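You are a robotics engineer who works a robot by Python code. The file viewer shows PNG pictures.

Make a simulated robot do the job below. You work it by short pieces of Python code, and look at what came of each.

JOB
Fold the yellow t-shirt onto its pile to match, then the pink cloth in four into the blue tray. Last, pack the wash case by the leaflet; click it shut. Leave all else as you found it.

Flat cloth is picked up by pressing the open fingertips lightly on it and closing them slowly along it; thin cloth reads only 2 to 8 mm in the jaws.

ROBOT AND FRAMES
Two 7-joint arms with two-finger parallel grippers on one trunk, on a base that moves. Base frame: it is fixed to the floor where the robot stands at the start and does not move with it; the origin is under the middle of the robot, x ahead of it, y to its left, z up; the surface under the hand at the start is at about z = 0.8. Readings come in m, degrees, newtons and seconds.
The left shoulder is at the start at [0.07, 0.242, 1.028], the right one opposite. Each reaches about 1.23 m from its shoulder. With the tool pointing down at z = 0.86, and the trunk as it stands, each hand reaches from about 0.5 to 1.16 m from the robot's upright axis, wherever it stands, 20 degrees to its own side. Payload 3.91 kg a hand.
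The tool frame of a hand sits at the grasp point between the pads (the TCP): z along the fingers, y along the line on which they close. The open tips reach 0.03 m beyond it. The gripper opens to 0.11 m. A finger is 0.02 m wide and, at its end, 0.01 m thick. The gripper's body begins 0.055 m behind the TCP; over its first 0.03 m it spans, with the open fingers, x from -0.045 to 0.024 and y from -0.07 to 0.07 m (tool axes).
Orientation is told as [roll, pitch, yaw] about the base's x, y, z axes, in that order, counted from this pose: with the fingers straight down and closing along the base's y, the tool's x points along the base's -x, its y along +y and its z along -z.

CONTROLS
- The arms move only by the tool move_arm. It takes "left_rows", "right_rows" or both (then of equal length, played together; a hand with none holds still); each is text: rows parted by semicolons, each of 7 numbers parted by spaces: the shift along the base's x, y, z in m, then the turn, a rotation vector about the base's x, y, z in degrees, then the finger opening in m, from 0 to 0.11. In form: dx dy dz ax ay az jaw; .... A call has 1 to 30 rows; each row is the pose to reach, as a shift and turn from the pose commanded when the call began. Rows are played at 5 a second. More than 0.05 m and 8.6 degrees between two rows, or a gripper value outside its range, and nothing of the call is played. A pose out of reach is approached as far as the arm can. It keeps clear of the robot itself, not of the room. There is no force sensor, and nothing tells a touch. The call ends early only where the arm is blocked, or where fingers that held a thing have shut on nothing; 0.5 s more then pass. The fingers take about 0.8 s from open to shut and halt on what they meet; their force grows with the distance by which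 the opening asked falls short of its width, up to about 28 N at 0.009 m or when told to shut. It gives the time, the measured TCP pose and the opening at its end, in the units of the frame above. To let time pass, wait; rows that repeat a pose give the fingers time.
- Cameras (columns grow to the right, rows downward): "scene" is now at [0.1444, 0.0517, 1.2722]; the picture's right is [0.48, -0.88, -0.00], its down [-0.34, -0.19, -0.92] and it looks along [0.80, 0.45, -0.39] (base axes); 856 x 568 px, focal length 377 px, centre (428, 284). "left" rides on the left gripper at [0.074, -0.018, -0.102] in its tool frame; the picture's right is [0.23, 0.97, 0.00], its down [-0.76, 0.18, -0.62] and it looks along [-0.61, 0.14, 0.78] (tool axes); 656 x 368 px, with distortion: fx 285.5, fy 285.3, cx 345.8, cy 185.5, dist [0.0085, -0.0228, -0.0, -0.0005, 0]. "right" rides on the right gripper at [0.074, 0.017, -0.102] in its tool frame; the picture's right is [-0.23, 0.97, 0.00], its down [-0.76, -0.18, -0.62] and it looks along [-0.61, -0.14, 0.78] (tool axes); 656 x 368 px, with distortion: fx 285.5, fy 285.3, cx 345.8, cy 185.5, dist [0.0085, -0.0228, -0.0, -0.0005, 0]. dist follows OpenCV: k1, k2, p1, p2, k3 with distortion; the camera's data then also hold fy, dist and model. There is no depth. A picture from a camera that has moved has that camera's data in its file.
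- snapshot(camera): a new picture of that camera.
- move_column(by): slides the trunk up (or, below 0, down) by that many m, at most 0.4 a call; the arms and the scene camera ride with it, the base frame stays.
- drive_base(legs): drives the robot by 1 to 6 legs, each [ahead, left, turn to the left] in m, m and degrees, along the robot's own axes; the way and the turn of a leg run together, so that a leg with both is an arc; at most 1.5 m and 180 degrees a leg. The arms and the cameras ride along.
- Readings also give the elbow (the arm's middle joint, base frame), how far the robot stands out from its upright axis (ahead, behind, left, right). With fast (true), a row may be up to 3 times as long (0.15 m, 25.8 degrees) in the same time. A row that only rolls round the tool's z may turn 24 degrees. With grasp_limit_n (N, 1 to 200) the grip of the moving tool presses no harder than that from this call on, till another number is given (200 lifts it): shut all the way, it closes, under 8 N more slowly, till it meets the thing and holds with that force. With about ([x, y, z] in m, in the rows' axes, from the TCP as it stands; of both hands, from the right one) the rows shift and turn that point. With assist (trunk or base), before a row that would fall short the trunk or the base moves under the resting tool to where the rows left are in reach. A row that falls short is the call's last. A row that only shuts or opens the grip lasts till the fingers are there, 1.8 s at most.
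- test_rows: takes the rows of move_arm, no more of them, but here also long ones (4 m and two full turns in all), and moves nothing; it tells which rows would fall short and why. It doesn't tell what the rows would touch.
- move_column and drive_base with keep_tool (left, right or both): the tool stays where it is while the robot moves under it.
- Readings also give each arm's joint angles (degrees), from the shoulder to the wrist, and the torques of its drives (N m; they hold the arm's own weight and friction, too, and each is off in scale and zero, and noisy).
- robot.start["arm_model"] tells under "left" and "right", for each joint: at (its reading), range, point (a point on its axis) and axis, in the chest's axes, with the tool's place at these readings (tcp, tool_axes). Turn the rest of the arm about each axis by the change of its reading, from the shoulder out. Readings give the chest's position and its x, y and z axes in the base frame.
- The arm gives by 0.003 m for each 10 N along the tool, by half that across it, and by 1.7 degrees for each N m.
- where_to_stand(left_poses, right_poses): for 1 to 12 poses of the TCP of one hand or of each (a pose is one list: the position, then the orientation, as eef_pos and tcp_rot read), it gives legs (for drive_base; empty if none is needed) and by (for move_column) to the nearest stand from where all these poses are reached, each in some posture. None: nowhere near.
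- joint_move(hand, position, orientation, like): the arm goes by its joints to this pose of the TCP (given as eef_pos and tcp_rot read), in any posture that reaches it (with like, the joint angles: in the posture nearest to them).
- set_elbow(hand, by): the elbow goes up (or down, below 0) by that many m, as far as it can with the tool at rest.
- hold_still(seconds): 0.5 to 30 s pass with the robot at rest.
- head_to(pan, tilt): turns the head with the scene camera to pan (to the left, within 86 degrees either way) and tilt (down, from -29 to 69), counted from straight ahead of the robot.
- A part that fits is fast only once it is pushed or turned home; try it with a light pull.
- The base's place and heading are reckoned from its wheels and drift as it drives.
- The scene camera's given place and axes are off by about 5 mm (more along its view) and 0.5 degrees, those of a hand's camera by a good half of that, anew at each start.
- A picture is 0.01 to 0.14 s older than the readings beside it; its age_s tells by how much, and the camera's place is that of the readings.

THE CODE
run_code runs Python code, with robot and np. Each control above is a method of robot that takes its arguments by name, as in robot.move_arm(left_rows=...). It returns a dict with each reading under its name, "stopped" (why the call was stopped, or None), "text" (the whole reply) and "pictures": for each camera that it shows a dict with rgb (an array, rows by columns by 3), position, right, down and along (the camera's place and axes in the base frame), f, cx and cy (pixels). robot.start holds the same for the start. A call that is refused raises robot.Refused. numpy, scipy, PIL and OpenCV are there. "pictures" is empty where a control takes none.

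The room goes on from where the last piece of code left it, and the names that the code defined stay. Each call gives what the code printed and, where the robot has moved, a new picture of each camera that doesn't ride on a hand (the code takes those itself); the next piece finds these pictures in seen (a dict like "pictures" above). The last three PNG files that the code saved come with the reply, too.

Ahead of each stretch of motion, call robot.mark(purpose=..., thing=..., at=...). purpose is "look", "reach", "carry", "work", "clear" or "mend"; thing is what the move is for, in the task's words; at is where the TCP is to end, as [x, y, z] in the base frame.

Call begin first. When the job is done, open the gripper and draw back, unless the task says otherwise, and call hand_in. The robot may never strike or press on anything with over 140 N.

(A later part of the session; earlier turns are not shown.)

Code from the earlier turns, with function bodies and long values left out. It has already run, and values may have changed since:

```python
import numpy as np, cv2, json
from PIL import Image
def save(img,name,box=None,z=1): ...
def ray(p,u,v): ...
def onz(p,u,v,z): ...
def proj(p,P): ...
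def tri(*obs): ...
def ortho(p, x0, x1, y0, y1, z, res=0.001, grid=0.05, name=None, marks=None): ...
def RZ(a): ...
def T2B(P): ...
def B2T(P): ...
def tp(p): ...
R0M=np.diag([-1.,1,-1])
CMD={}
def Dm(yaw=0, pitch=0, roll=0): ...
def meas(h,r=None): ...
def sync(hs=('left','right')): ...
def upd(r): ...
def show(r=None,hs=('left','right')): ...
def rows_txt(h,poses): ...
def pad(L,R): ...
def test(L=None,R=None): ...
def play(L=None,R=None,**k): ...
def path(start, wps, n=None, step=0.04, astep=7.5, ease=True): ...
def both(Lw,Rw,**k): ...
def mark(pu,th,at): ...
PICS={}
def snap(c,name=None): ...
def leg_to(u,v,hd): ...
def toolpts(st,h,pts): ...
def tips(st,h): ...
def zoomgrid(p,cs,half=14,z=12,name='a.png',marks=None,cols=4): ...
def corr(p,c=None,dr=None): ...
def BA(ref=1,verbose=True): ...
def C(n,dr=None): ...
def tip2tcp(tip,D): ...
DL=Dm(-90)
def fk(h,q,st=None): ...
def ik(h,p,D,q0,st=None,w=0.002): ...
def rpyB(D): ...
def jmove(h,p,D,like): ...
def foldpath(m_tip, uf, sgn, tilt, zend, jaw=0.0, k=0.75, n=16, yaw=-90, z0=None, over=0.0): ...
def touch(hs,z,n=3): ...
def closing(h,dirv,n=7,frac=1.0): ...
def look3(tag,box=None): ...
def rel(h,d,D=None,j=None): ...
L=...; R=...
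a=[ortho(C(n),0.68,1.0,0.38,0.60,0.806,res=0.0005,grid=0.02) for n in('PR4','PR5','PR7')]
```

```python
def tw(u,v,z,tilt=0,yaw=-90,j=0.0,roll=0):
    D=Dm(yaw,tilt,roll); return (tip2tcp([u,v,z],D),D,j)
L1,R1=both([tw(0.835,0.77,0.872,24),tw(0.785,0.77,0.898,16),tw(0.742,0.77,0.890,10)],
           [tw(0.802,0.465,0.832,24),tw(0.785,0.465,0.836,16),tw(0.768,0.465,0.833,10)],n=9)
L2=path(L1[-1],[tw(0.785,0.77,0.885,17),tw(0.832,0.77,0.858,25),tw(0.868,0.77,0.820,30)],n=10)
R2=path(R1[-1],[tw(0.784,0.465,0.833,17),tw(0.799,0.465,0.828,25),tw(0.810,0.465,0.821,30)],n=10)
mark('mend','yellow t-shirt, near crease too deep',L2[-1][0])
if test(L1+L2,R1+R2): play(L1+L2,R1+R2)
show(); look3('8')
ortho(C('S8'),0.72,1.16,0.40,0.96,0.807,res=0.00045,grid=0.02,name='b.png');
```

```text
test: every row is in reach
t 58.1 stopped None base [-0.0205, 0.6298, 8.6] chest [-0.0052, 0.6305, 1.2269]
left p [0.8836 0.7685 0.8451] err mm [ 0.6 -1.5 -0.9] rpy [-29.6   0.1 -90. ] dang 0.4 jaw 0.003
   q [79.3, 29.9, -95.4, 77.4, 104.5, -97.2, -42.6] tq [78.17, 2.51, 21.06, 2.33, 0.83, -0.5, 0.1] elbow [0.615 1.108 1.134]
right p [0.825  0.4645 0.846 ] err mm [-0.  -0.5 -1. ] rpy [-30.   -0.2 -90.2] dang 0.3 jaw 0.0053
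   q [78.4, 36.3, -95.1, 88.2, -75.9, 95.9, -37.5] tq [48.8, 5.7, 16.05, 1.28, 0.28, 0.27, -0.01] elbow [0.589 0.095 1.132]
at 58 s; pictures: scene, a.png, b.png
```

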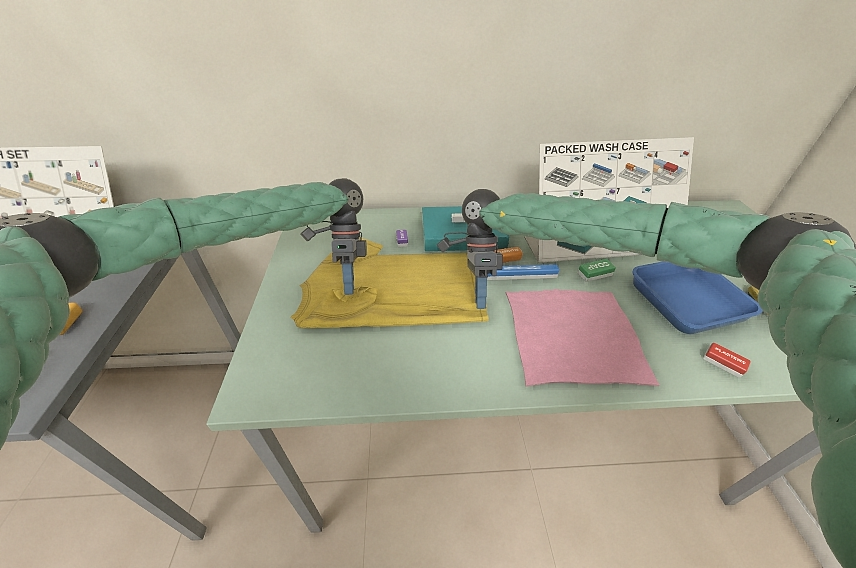

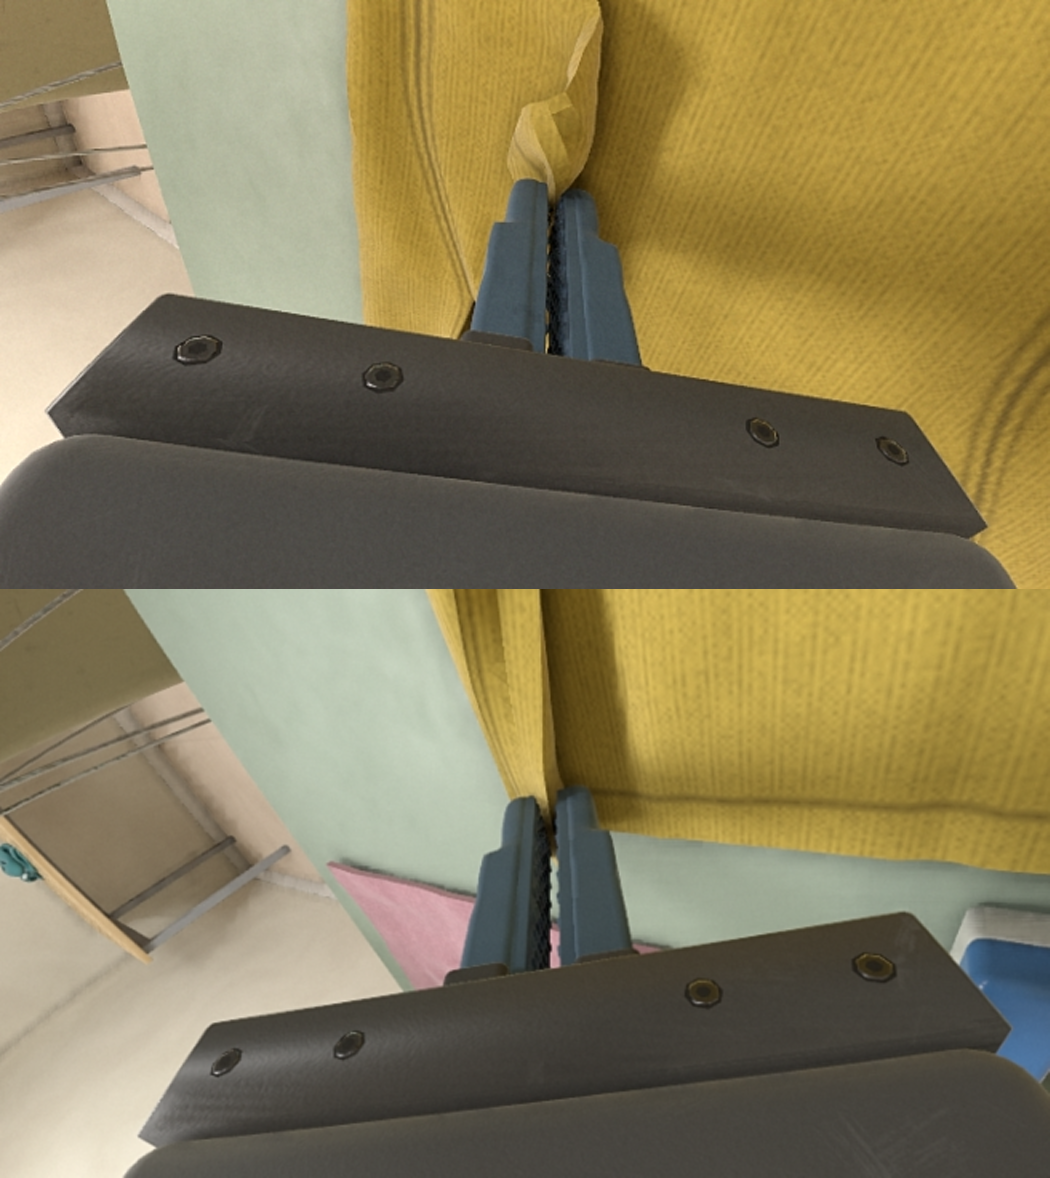

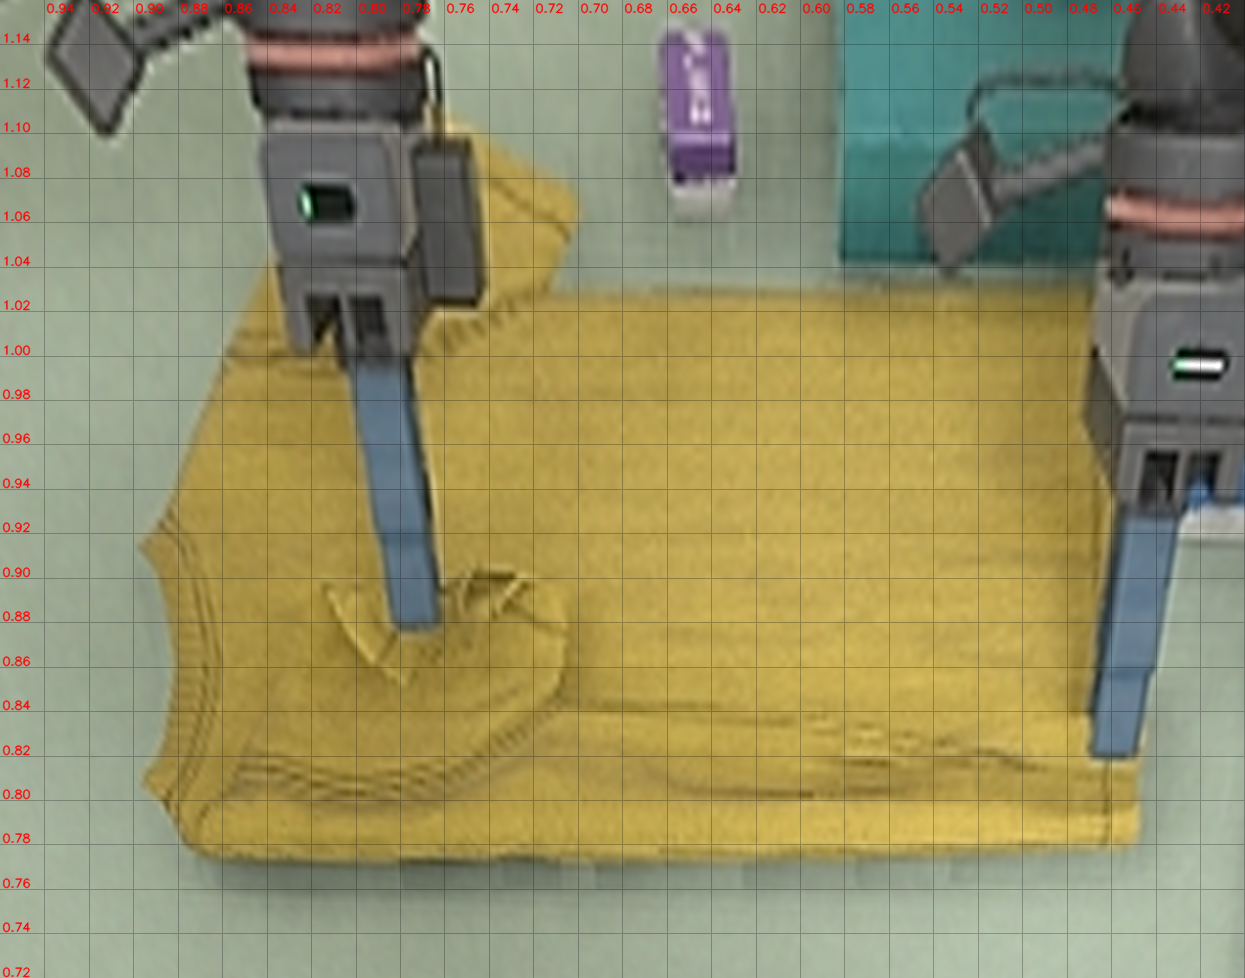

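```python
def opening(h,w,side,n=2):
    # open to w while the finger on tool-y side 'side' stays still
    p,D,j=CMD[h]; y=(D.as_matrix()@R0M)[:,1]; j0=meas(h)[2]
    return [(p-side*y*(w-j0)/2*(i/n),D,j0+(w-j0)*i/n) for i in range(1,n+1)]
print((DL.as_matrix()@R0M)[:,1])
gL=np.array([1.080,0.772]); gR=np.array([1.005,0.468])
Lo=opening('left',0.04,1,3); Ro=opening('right',0.032,1,3)
L=path(Lo[-1],[(Lo[-1][0]+[0.04,0,0.02],Dm(-90,26),0.04),([1.02,0.772,0.905],Dm(-90,8),0.04),([*gL,0.88],DL,0.04)],n=12)
R=path(Ro[-1],[(Ro[-1][0]+[0.04,0,0.02],Dm(-90,26),0.032),([0.96,0.468,0.905],Dm(-90,8),0.032),([*gR,0.895],DL,0.032)],n=12)
mark('clear','yellow t-shirt, near side',Lo[-1][0])
if test(Lo+L,Ro+R):
    play(Lo,Ro); mark('reach','yellow t-shirt, far cuff and hem corner',[*gL,0.833]); play(L,R)
show(); look3('9')
ortho(C('S9'),0.72,1.16,0.40,0.96,0.807,res=0.00045,grid=0.02,name='b.png');
a=ortho(C('PL9'),0.96,1.16,0.68,0.88,0.805,res=0.0003,grid=0.02); b=ortho(C('PR9'),0.90,1.10,0.38,0.58,0.804,res=0.0003,grid=0.02)
n=min(len(a),len(b)); Image.fromarray(np.hstack([a[:n],b[:n]])).save('c.png')
```

```text
[1.00000000e+00 2.22044605e-16 0.00000000e+00]
test: every row is in reach
t 62.5 stopped None base [-0.0205, 0.6298, 8.6] chest [-0.0045, 0.6306, 1.228]
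left p [1.0801 0.7712 0.8795] err mm [ 0.1 -0.8 -0.5] rpy [  0.2  -0.2 -90.1] dang 0.3 jaw 0.0403
   q [83.1, 21.8, -94.3, 58.3, 87.8, -79.9, -53.3] tq [84.18, -1.2, 18.17, 1.1, 0.46, 0.14, 0.2] elbow [0.65  1.037 1.164]
right p [1.0049 0.4672 0.8948] err mm [-0.1 -0.8 -0.2] rpy [ -0.1   0.2 -90.2] dang 0.3 jaw 0.0323
   q [83.8, 30.9, -94.3, 76.0, -93.7, 80.9, -44.0] tq [51.56, 0.33, 16.69, 1.52, -0.08, -0.05, -0.09] elbow [0.621 0.139 1.174]
at 63 s; pictures: scene, a.png, b.png, c.png
```

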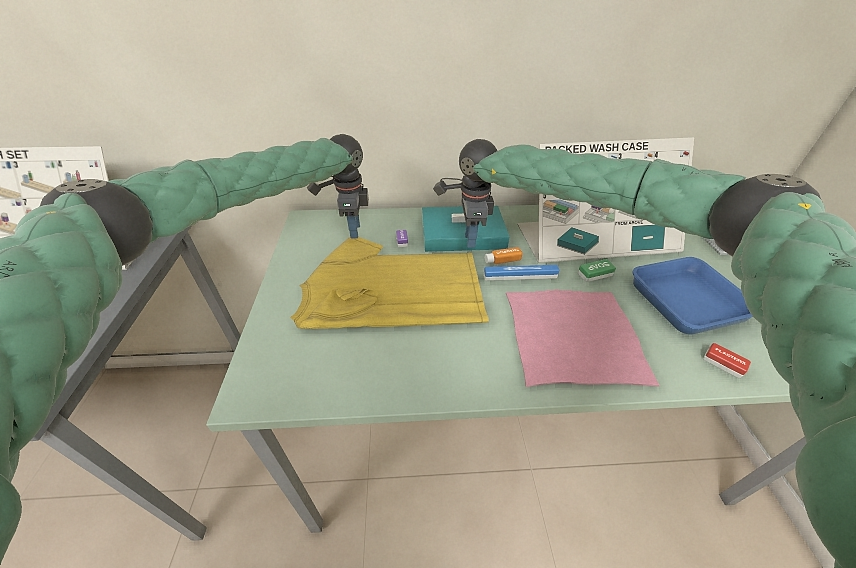

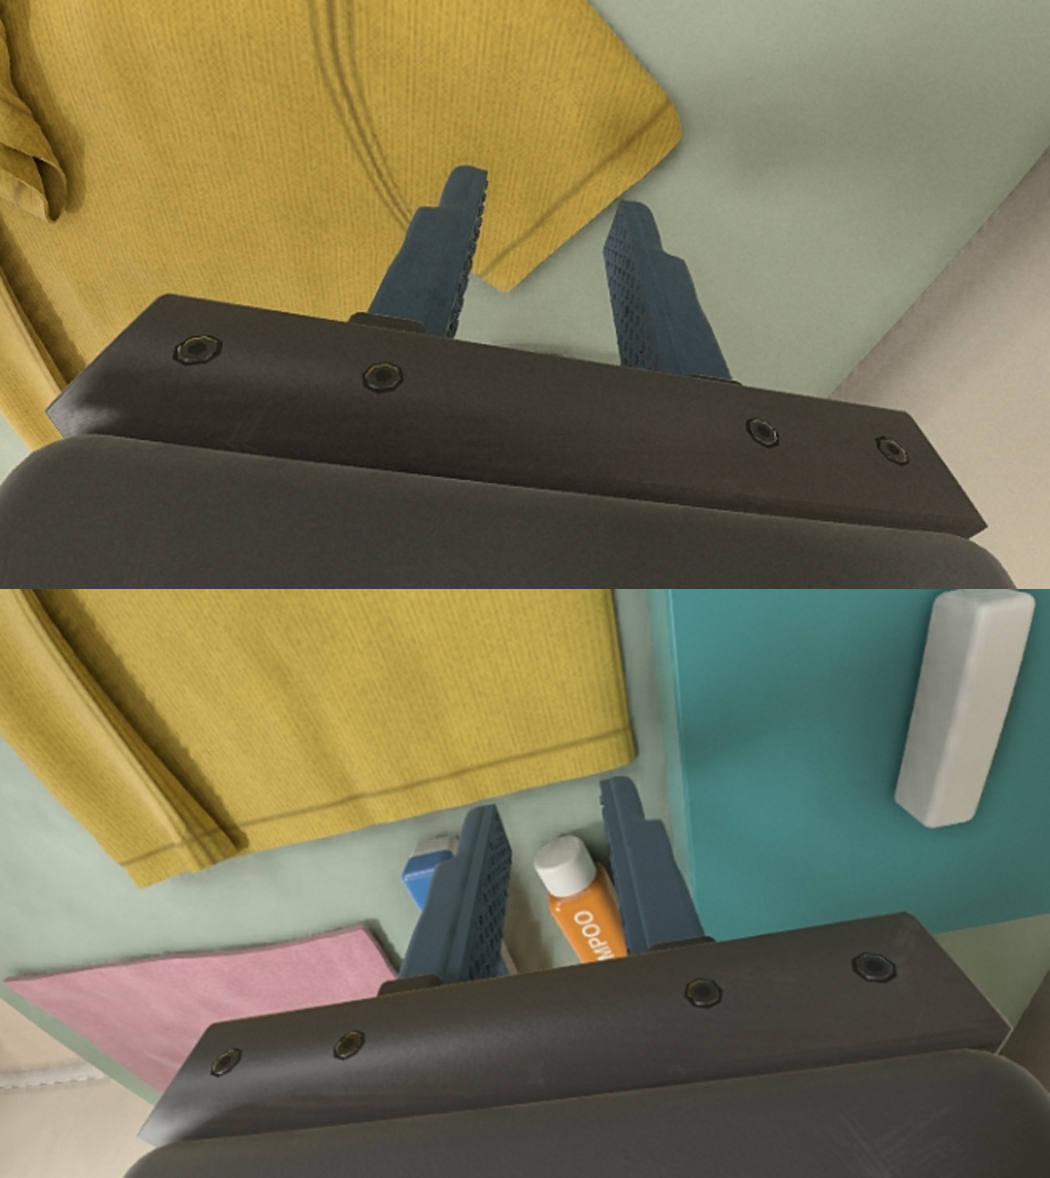

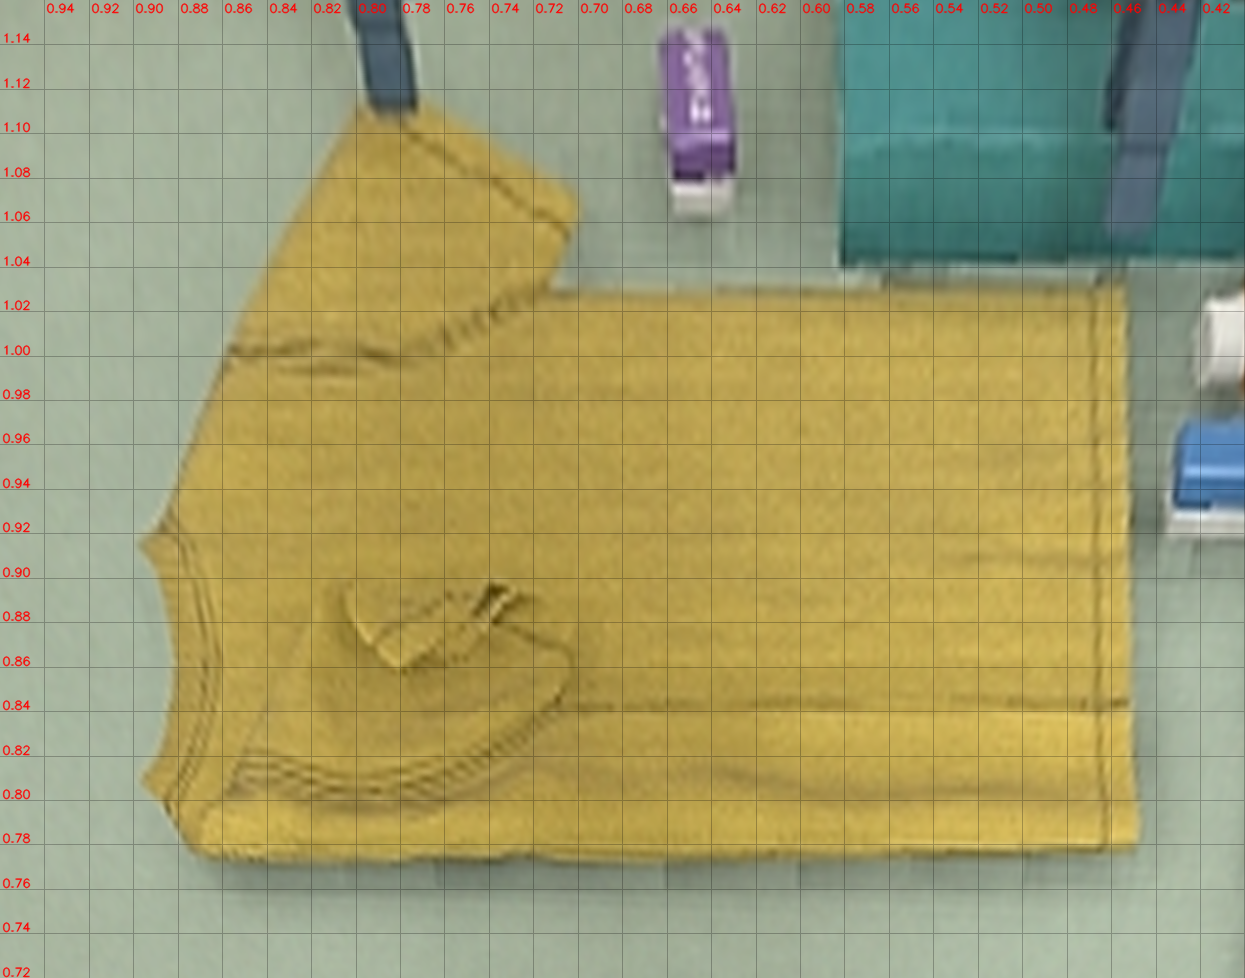

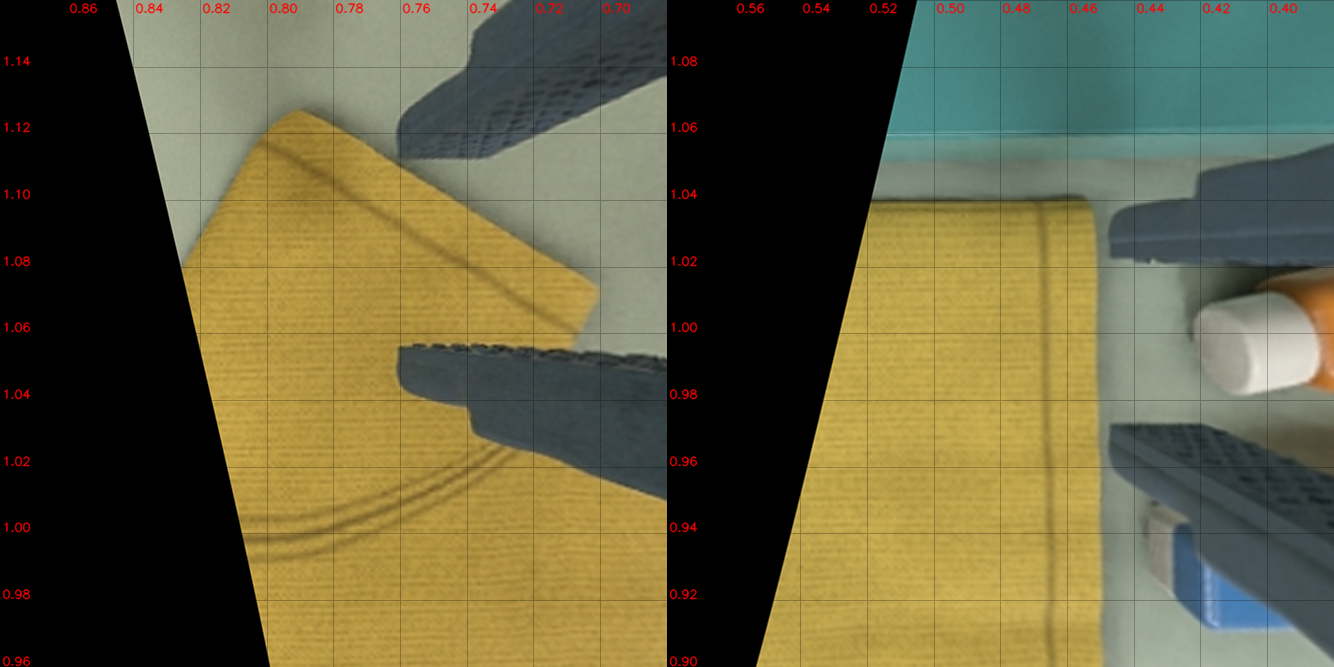

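```python
save(PICS['S9']['rgb'],'a.png',(285,260,425,340),9)
save(PICS['PL9']['rgb'],'b.png',(0,0,160,290),4)
```

```text
at 63 s; pictures: a.png, b.png
```

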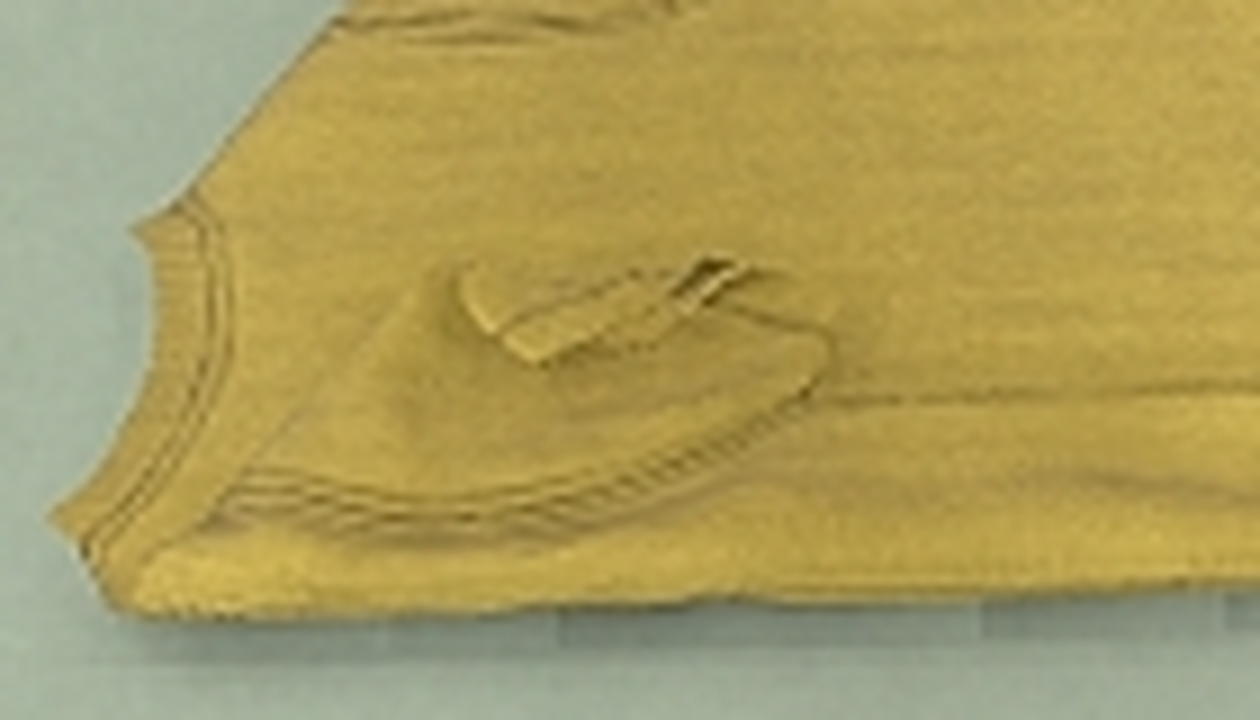

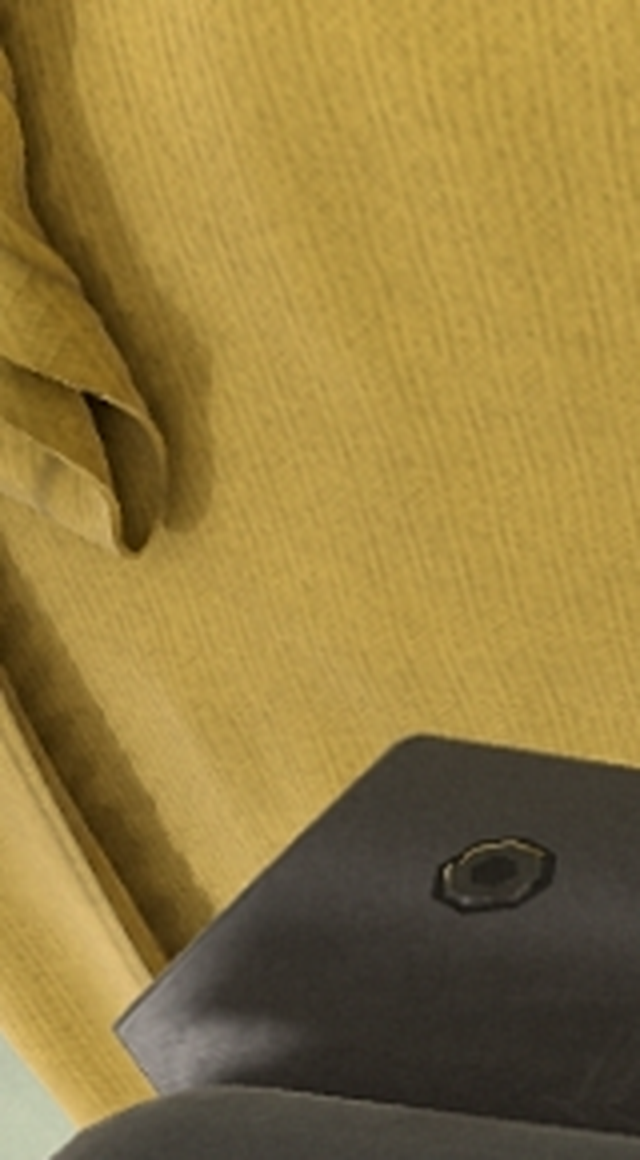

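```python
L1=path(CMD['left'],[([0.93,0.776,0.885],DL,0.07),([0.872,0.777,0.865],DL,0.07),([0.868,0.777,0.838],DL,0.07)],n=9)
L2=path(L1[-1],[([0.955,0.777,0.838],DL,0.07)],n=7,ease=False)
L3=path(L2[-1],[([1.0,0.779,0.862],DL,0.055),([1.092,0.781,0.872],DL,0.033)],n=6,ease=False)
mark('mend','yellow t-shirt, turned-back cuff',L2[-1][0])
if test(L1+L2+L3): play(L1+L2+L3)
show(hs=['left']); snap('scene','S10'); snap('left','PL10')
save(PICS['S10']['rgb'],'a.png',(285,230,425,340),8)
ortho(C('S10'),0.72,1.16,0.40,0.96,0.807,res=0.00045,grid=0.02,name='b.png');
```

```text
test: every row is in reach
t 67.4 stopped None base [-0.0205, 0.6298, 8.6] chest [-0.0037, 0.6302, 1.2285]
left p [1.0926 0.7799 0.8703] err mm [ 0.6 -1.1 -1.7] rpy [ -0.2  -0.2 -90.2] dang 0.3 jaw 0.0334
   q [82.8, 20.7, -94.9, 54.7, 88.6, -79.4, -55.9] tq [89.03, 2.22, 17.85, 0.51, 0.17, -0.17, -0.13] elbow [0.652 1.027 1.161]
at 67 s; pictures: scene, a.png, b.png
```

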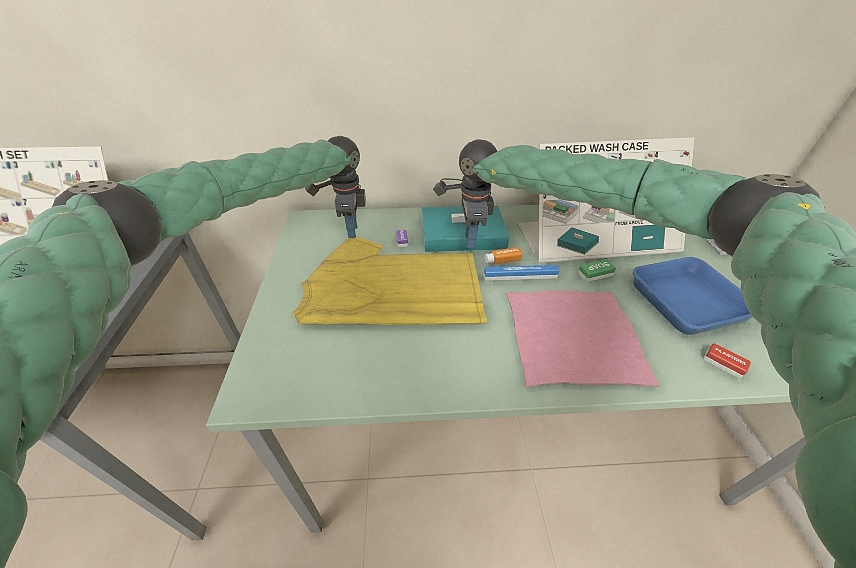

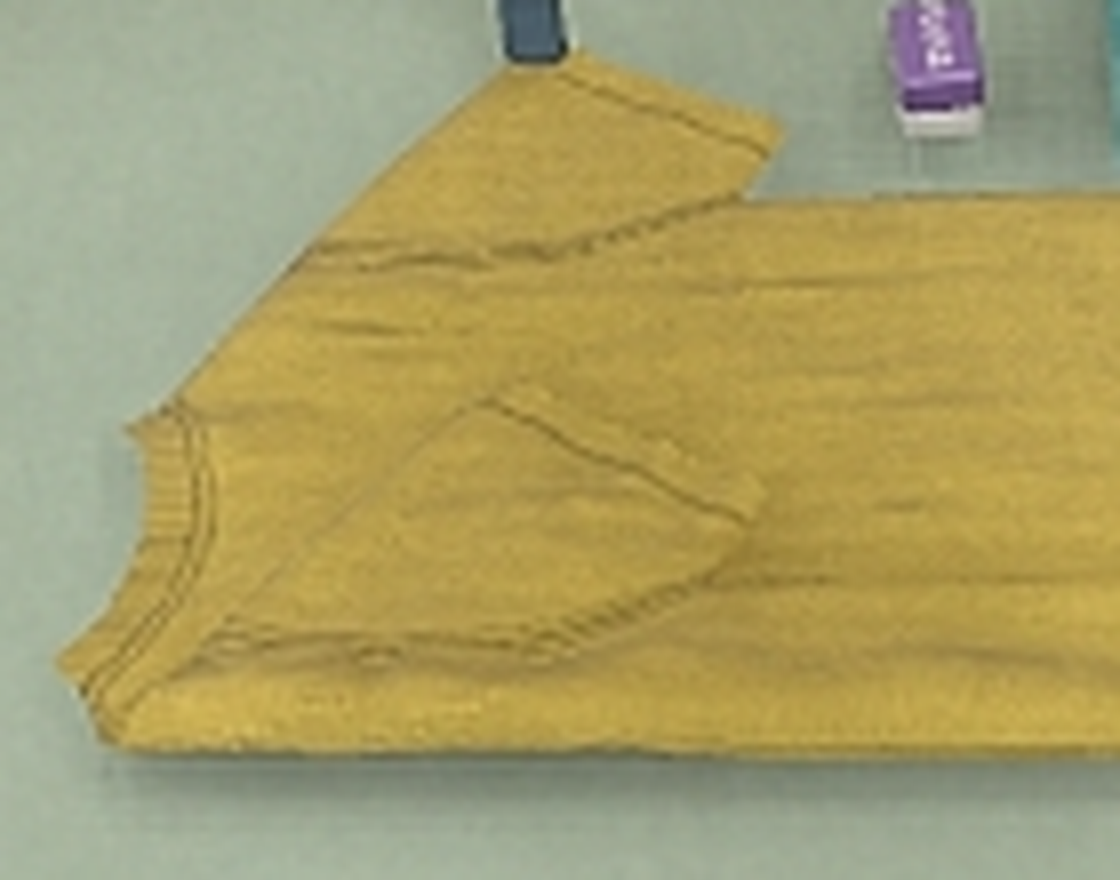

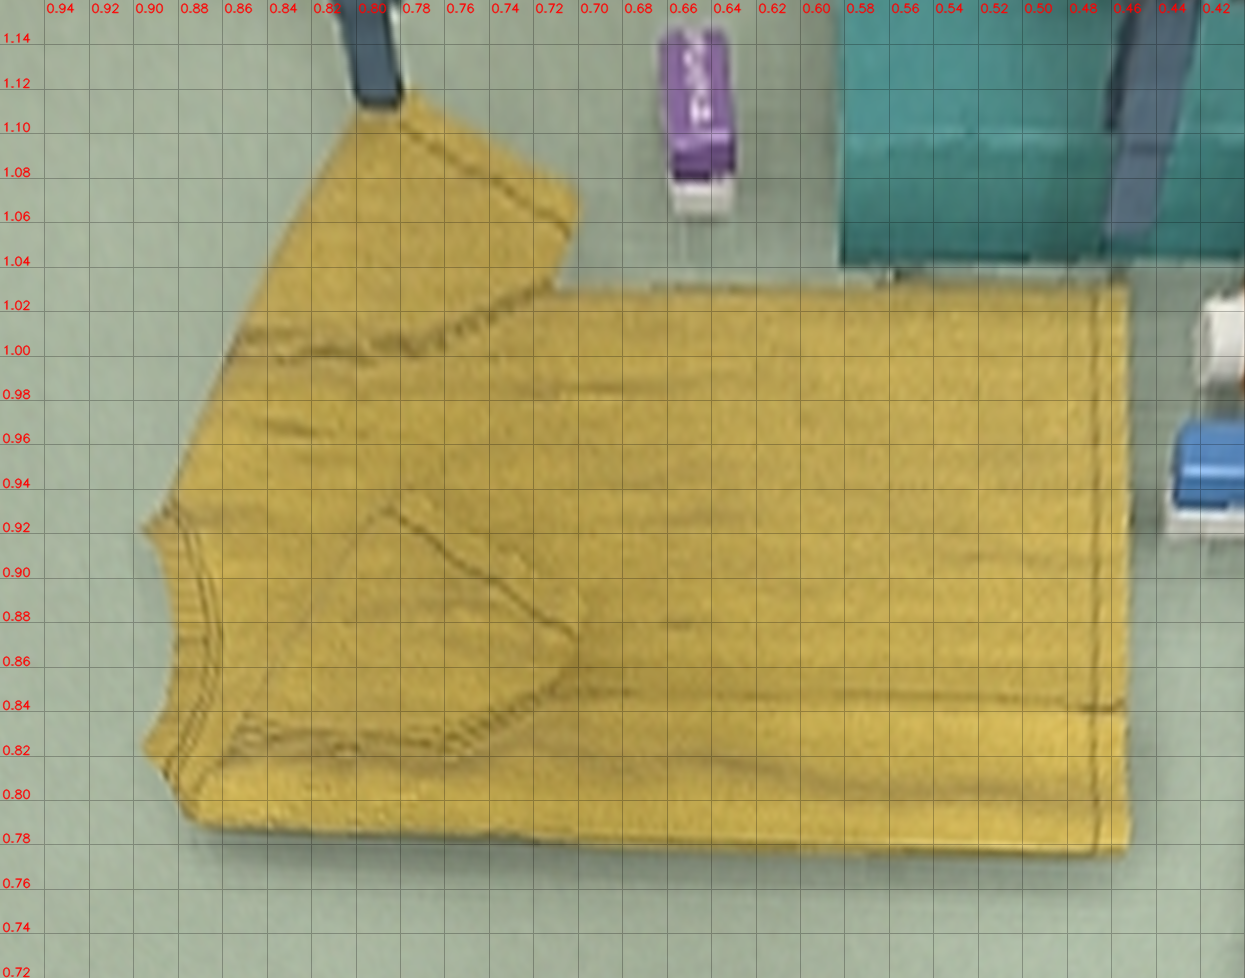

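```python
gL=np.array([1.101,0.782]); wL=0.034; gR=np.array([1.0105,0.4665]); wR=0.033
CMD['left']=(CMD['left'][0],CMD['left'][1],wL); 
mark('reach','yellow t-shirt, far cuff and hem corner',[*gL,0.831])
L,R=both([([*gL,0.855],DL,wL),([*gL,0.840],DL,wL)],[([*gR,0.875],DL,wR),([*gR,0.840],DL,wR)],step=0.02)
play(L,R); show()
touch(('left','right'),0.831); show(); look3('11')
```

```text
t 69.1 stopped None base [-0.0205, 0.6298, 8.6] chest [-0.004, 0.6305, 1.2285]
left p [1.1013 0.7815 0.8392] err mm [ 0.3 -0.5 -0.8] rpy [  0.   -0.2 -90.1] dang 0.2 jaw 0.0334
   q [80.7, 18.9, -94.5, 50.6, 87.7, -78.0, -58.1] tq [88.82, 1.21, 17.41, 0.62, 0.24, -0.11, 0.08] elbow [0.654 1.011 1.142]
right p [1.0112 0.4659 0.8389] err mm [ 0.7 -0.6 -1.1] rpy [ -0.2   0.2 -90.2] dang 0.3 jaw 0.0323
   q [80.6, 29.5, -95.1, 72.6, -95.2, 77.8, -45.5] tq [53.87, 2.51, 16.88, 3.01, 0.01, -0.11, 0.13] elbow [0.624 0.152 1.146]
t 70.2 stopped None base [-0.0205, 0.6298, 8.6] chest [-0.0049, 0.6304, 1.2287]
left p [1.1006 0.7818 0.8327] err mm [-0.4 -0.2  0.9] rpy [  0.1  -0.2 -90.1] dang 0.2 jaw 0.0334
   q [80.3, 18.7, -94.4, 50.2, 87.4, -77.6, -58.3] tq [82.61, 1.09, 13.97, 0.5, 0.44, -0.13, -0.23] elbow [0.654 1.009 1.138]
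right p [1.0109 0.4656 0.8326] err mm [ 0.4 -0.9  0.5] rpy [ -0.1   0.2 -90.2] dang 0.3 jaw 0.0323
   q [80.2, 29.3, -95.2, 72.2, -95.4, 77.4, -45.6] tq [49.4, 3.81, 13.49, 2.45, -0.27, 0.09, -0.06] elbow [0.623 0.153 1.143]
at 70 s; pictures: scene, a.png
```

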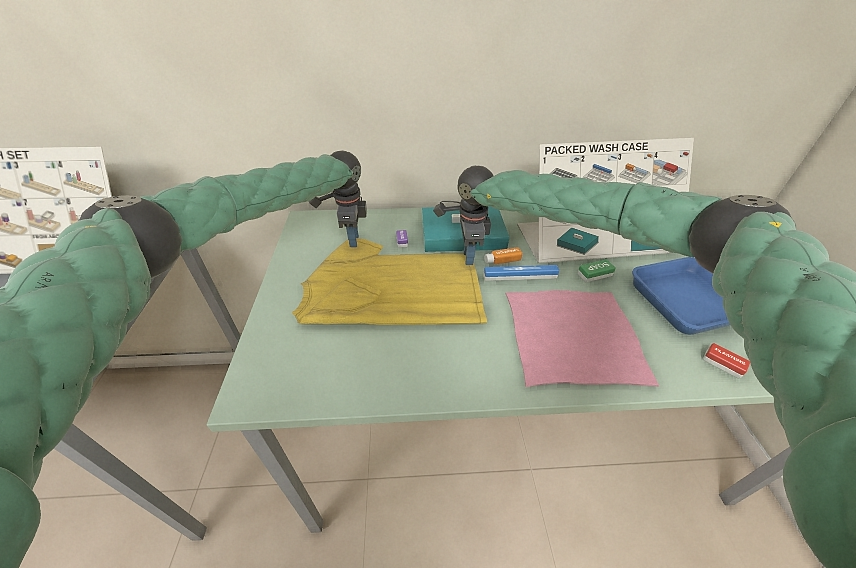

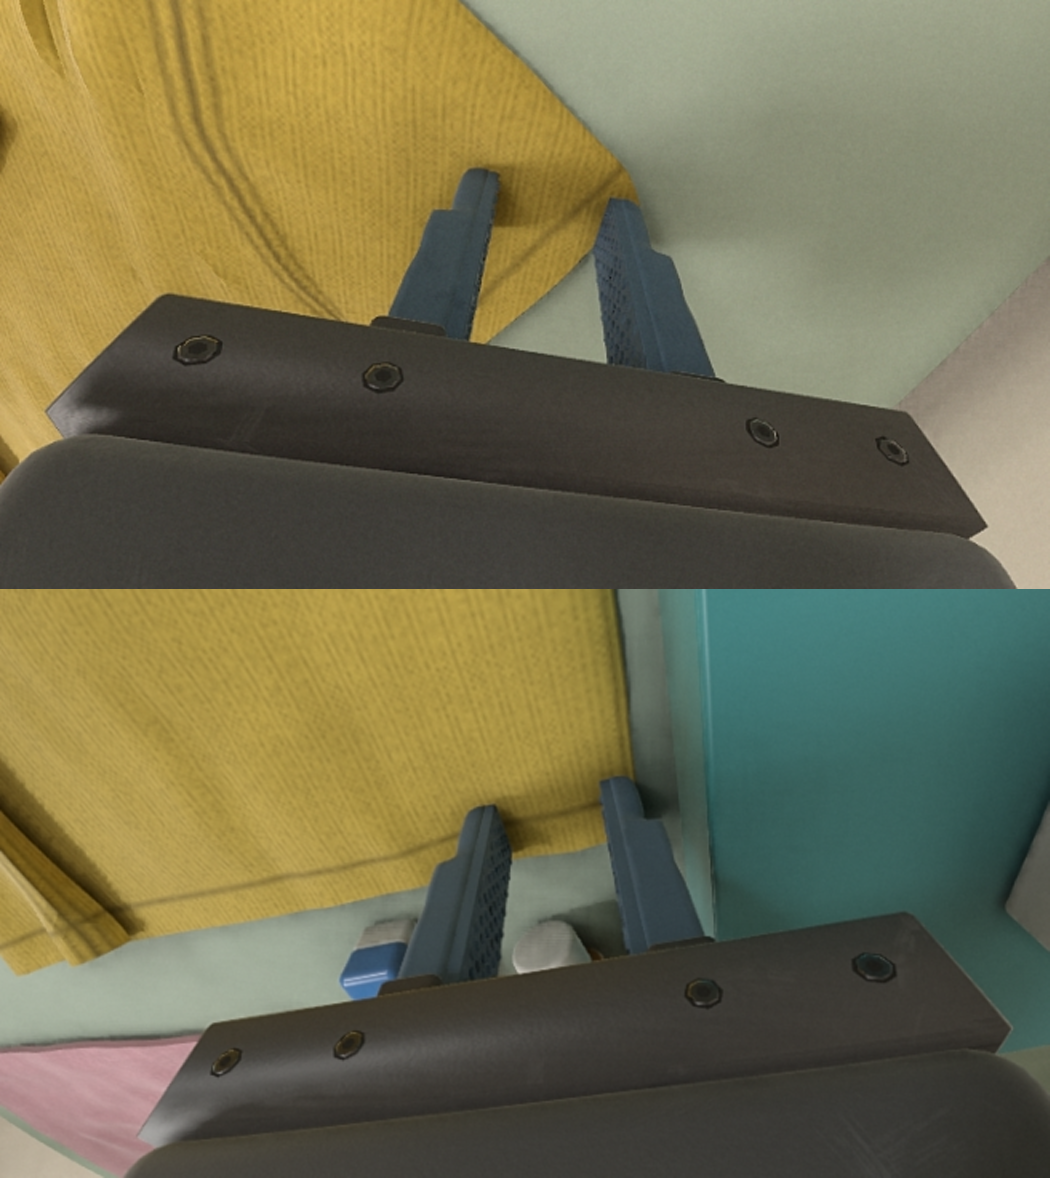

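```python
mark('work','yellow t-shirt, pinch far side',CMD['left'][0])
play(closing('left',[-1,0,0],n=5,frac=0.5)[:-1],closing('right',[-1,0,0],n=5,frac=0.9)[:-1]); show(); look3('12')
ortho(C('S12'),0.72,1.16,0.40,0.96,0.807,res=0.00045,grid=0.02,name='b.png');
```

```text
t 72.0 stopped None base [-0.0205, 0.6298, 8.6] chest [-0.0051, 0.6304, 1.2286]
left p [1.0942 0.7819 0.8326] err mm [ 0.4 -0.1  0.8] rpy [  0.1  -0.2 -90. ] dang 0.2 jaw 0.0038
   q [80.2, 19.6, -94.3, 52.1, 87.0, -77.5, -57.1] tq [82.72, 0.43, 15.4, 0.86, 0.27, 0.03, -0.15] elbow [0.651 1.017 1.138]
right p [0.999  0.4658 0.8328] err mm [ 1.1 -0.7  0.7] rpy [ -0.2   0.  -90.3] dang 0.4 jaw 0.0042
   q [80.2, 30.3, -95.4, 74.5, -95.9, 77.5, -44.1] tq [47.98, 2.03, 13.97, 1.45, 0.34, 0.0, 0.09] elbow [0.62  0.145 1.143]
at 72 s; pictures: scene, a.png, b.png
```

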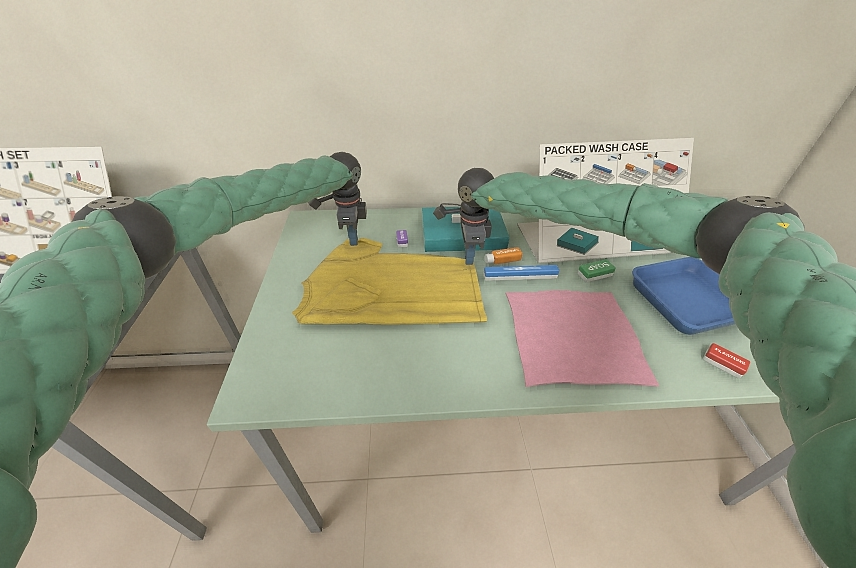

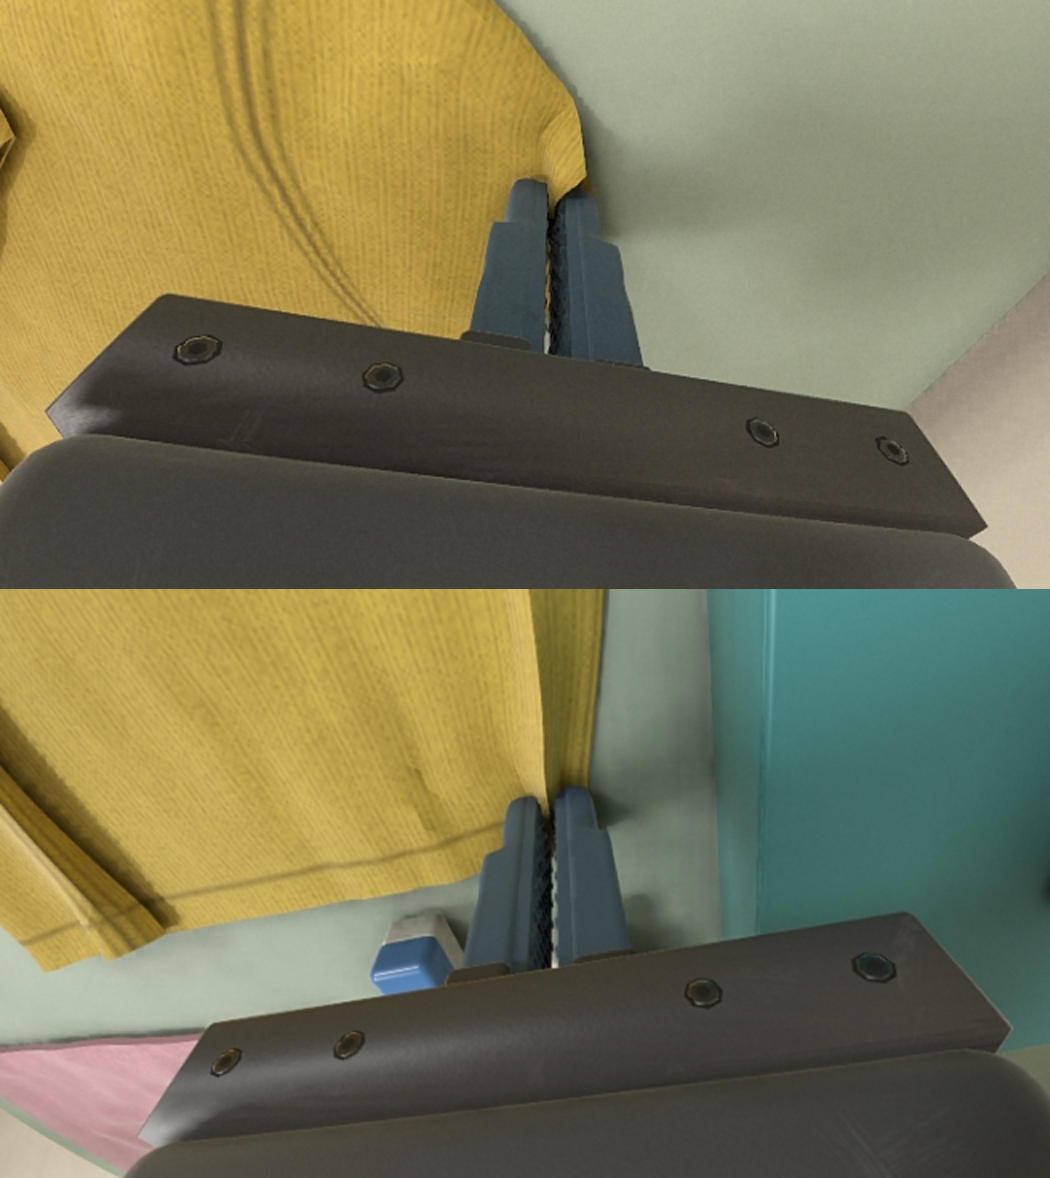

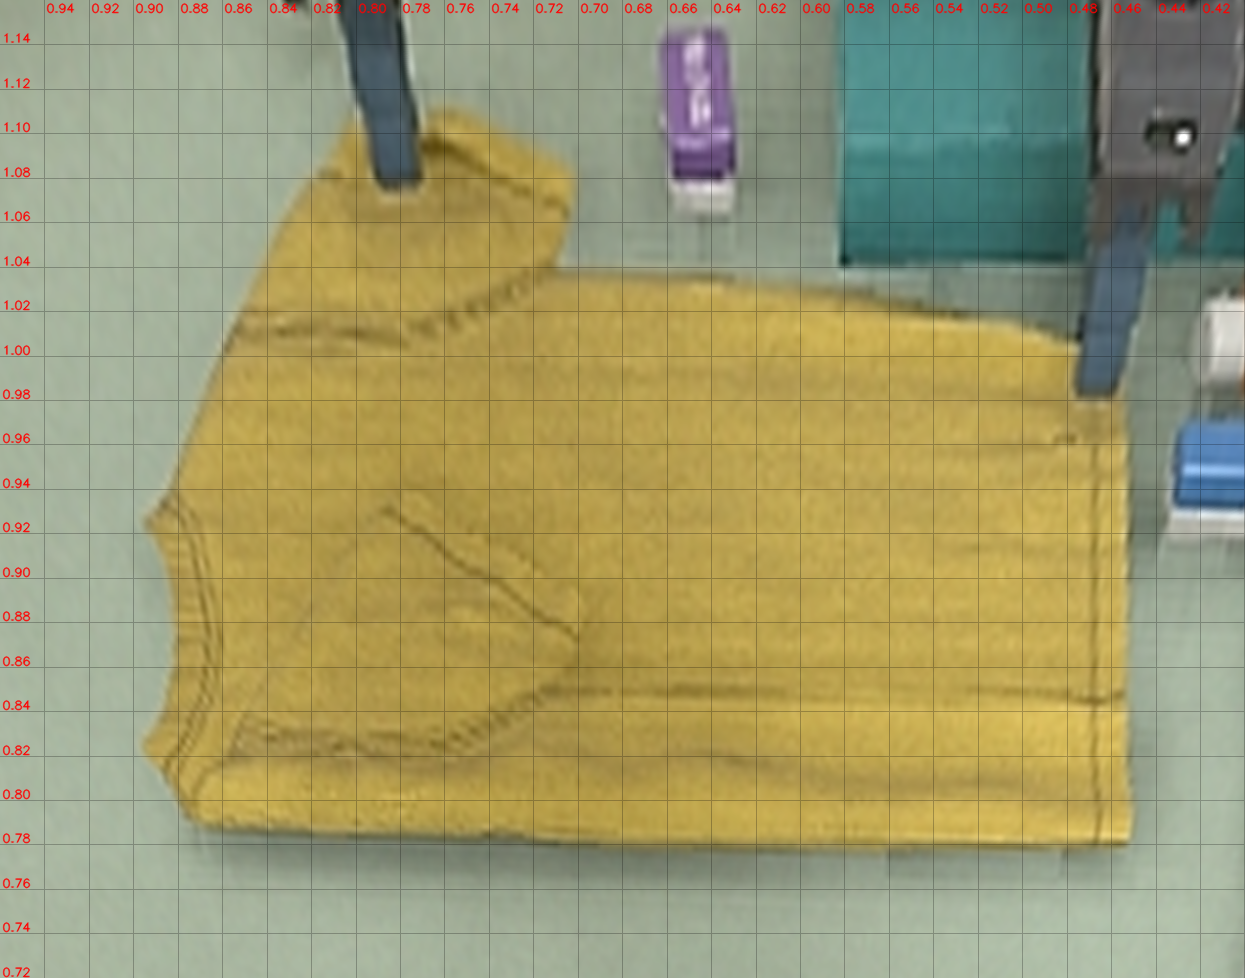

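```python
vL,vR=0.782,0.4665
L,R=both([tw(1.056,vL,0.848,-7),tw(1.005,vL,0.888,-15),tw(0.96,vL,0.896,-21),tw(0.91,vL,0.870,-28),tw(0.862,vL,0.827,-36)],
         [tw(0.987,vR,0.820,-7),tw(0.972,vR,0.832,-15),tw(0.958,vR,0.835,-21),tw(0.942,vR,0.831,-28),tw(0.926,vR,0.822,-36)],n=18)
mark('work','yellow t-shirt, fold far side in',L[-1][0])
if test(L,R): play(L,R)
show(); look3('13')
ortho(C('S13'),0.72,1.16,0.40,0.96,0.810,res=0.00045,grid=0.02,name='b.png');
```

```text
test: every row is in reach
t 76.1 stopped None base [-0.0205, 0.6298, 8.6] chest [-0.0076, 0.6309, 1.2277]
left p [0.8439 0.7818 0.8509] err mm [-0.5 -0.2 -0.4] rpy [ 36.1   0.1 -90.3] dang 0.3 jaw 0.0034
   q [80.6, 44.8, -103.5, 114.1, 37.1, -66.8, -5.5] tq [61.79, 2.29, 19.43, 5.06, -0.44, 0.08, 0.21] elbow [0.538 1.225 1.153]
right p [0.909  0.4667 0.8456] err mm [ 0.7  0.2 -0.7] rpy [ 35.7  -0.1 -90.2] dang 0.4 jaw 0.0042
   q [78.7, 42.8, -99.7, 105.5, -139.9, 64.2, -11.4] tq [42.71, 4.5, 17.25, 3.28, -0.25, -0.53, -0.12] elbow [0.554 0.044 1.139]
at 77 s; pictures: scene, a.png, b.png
```

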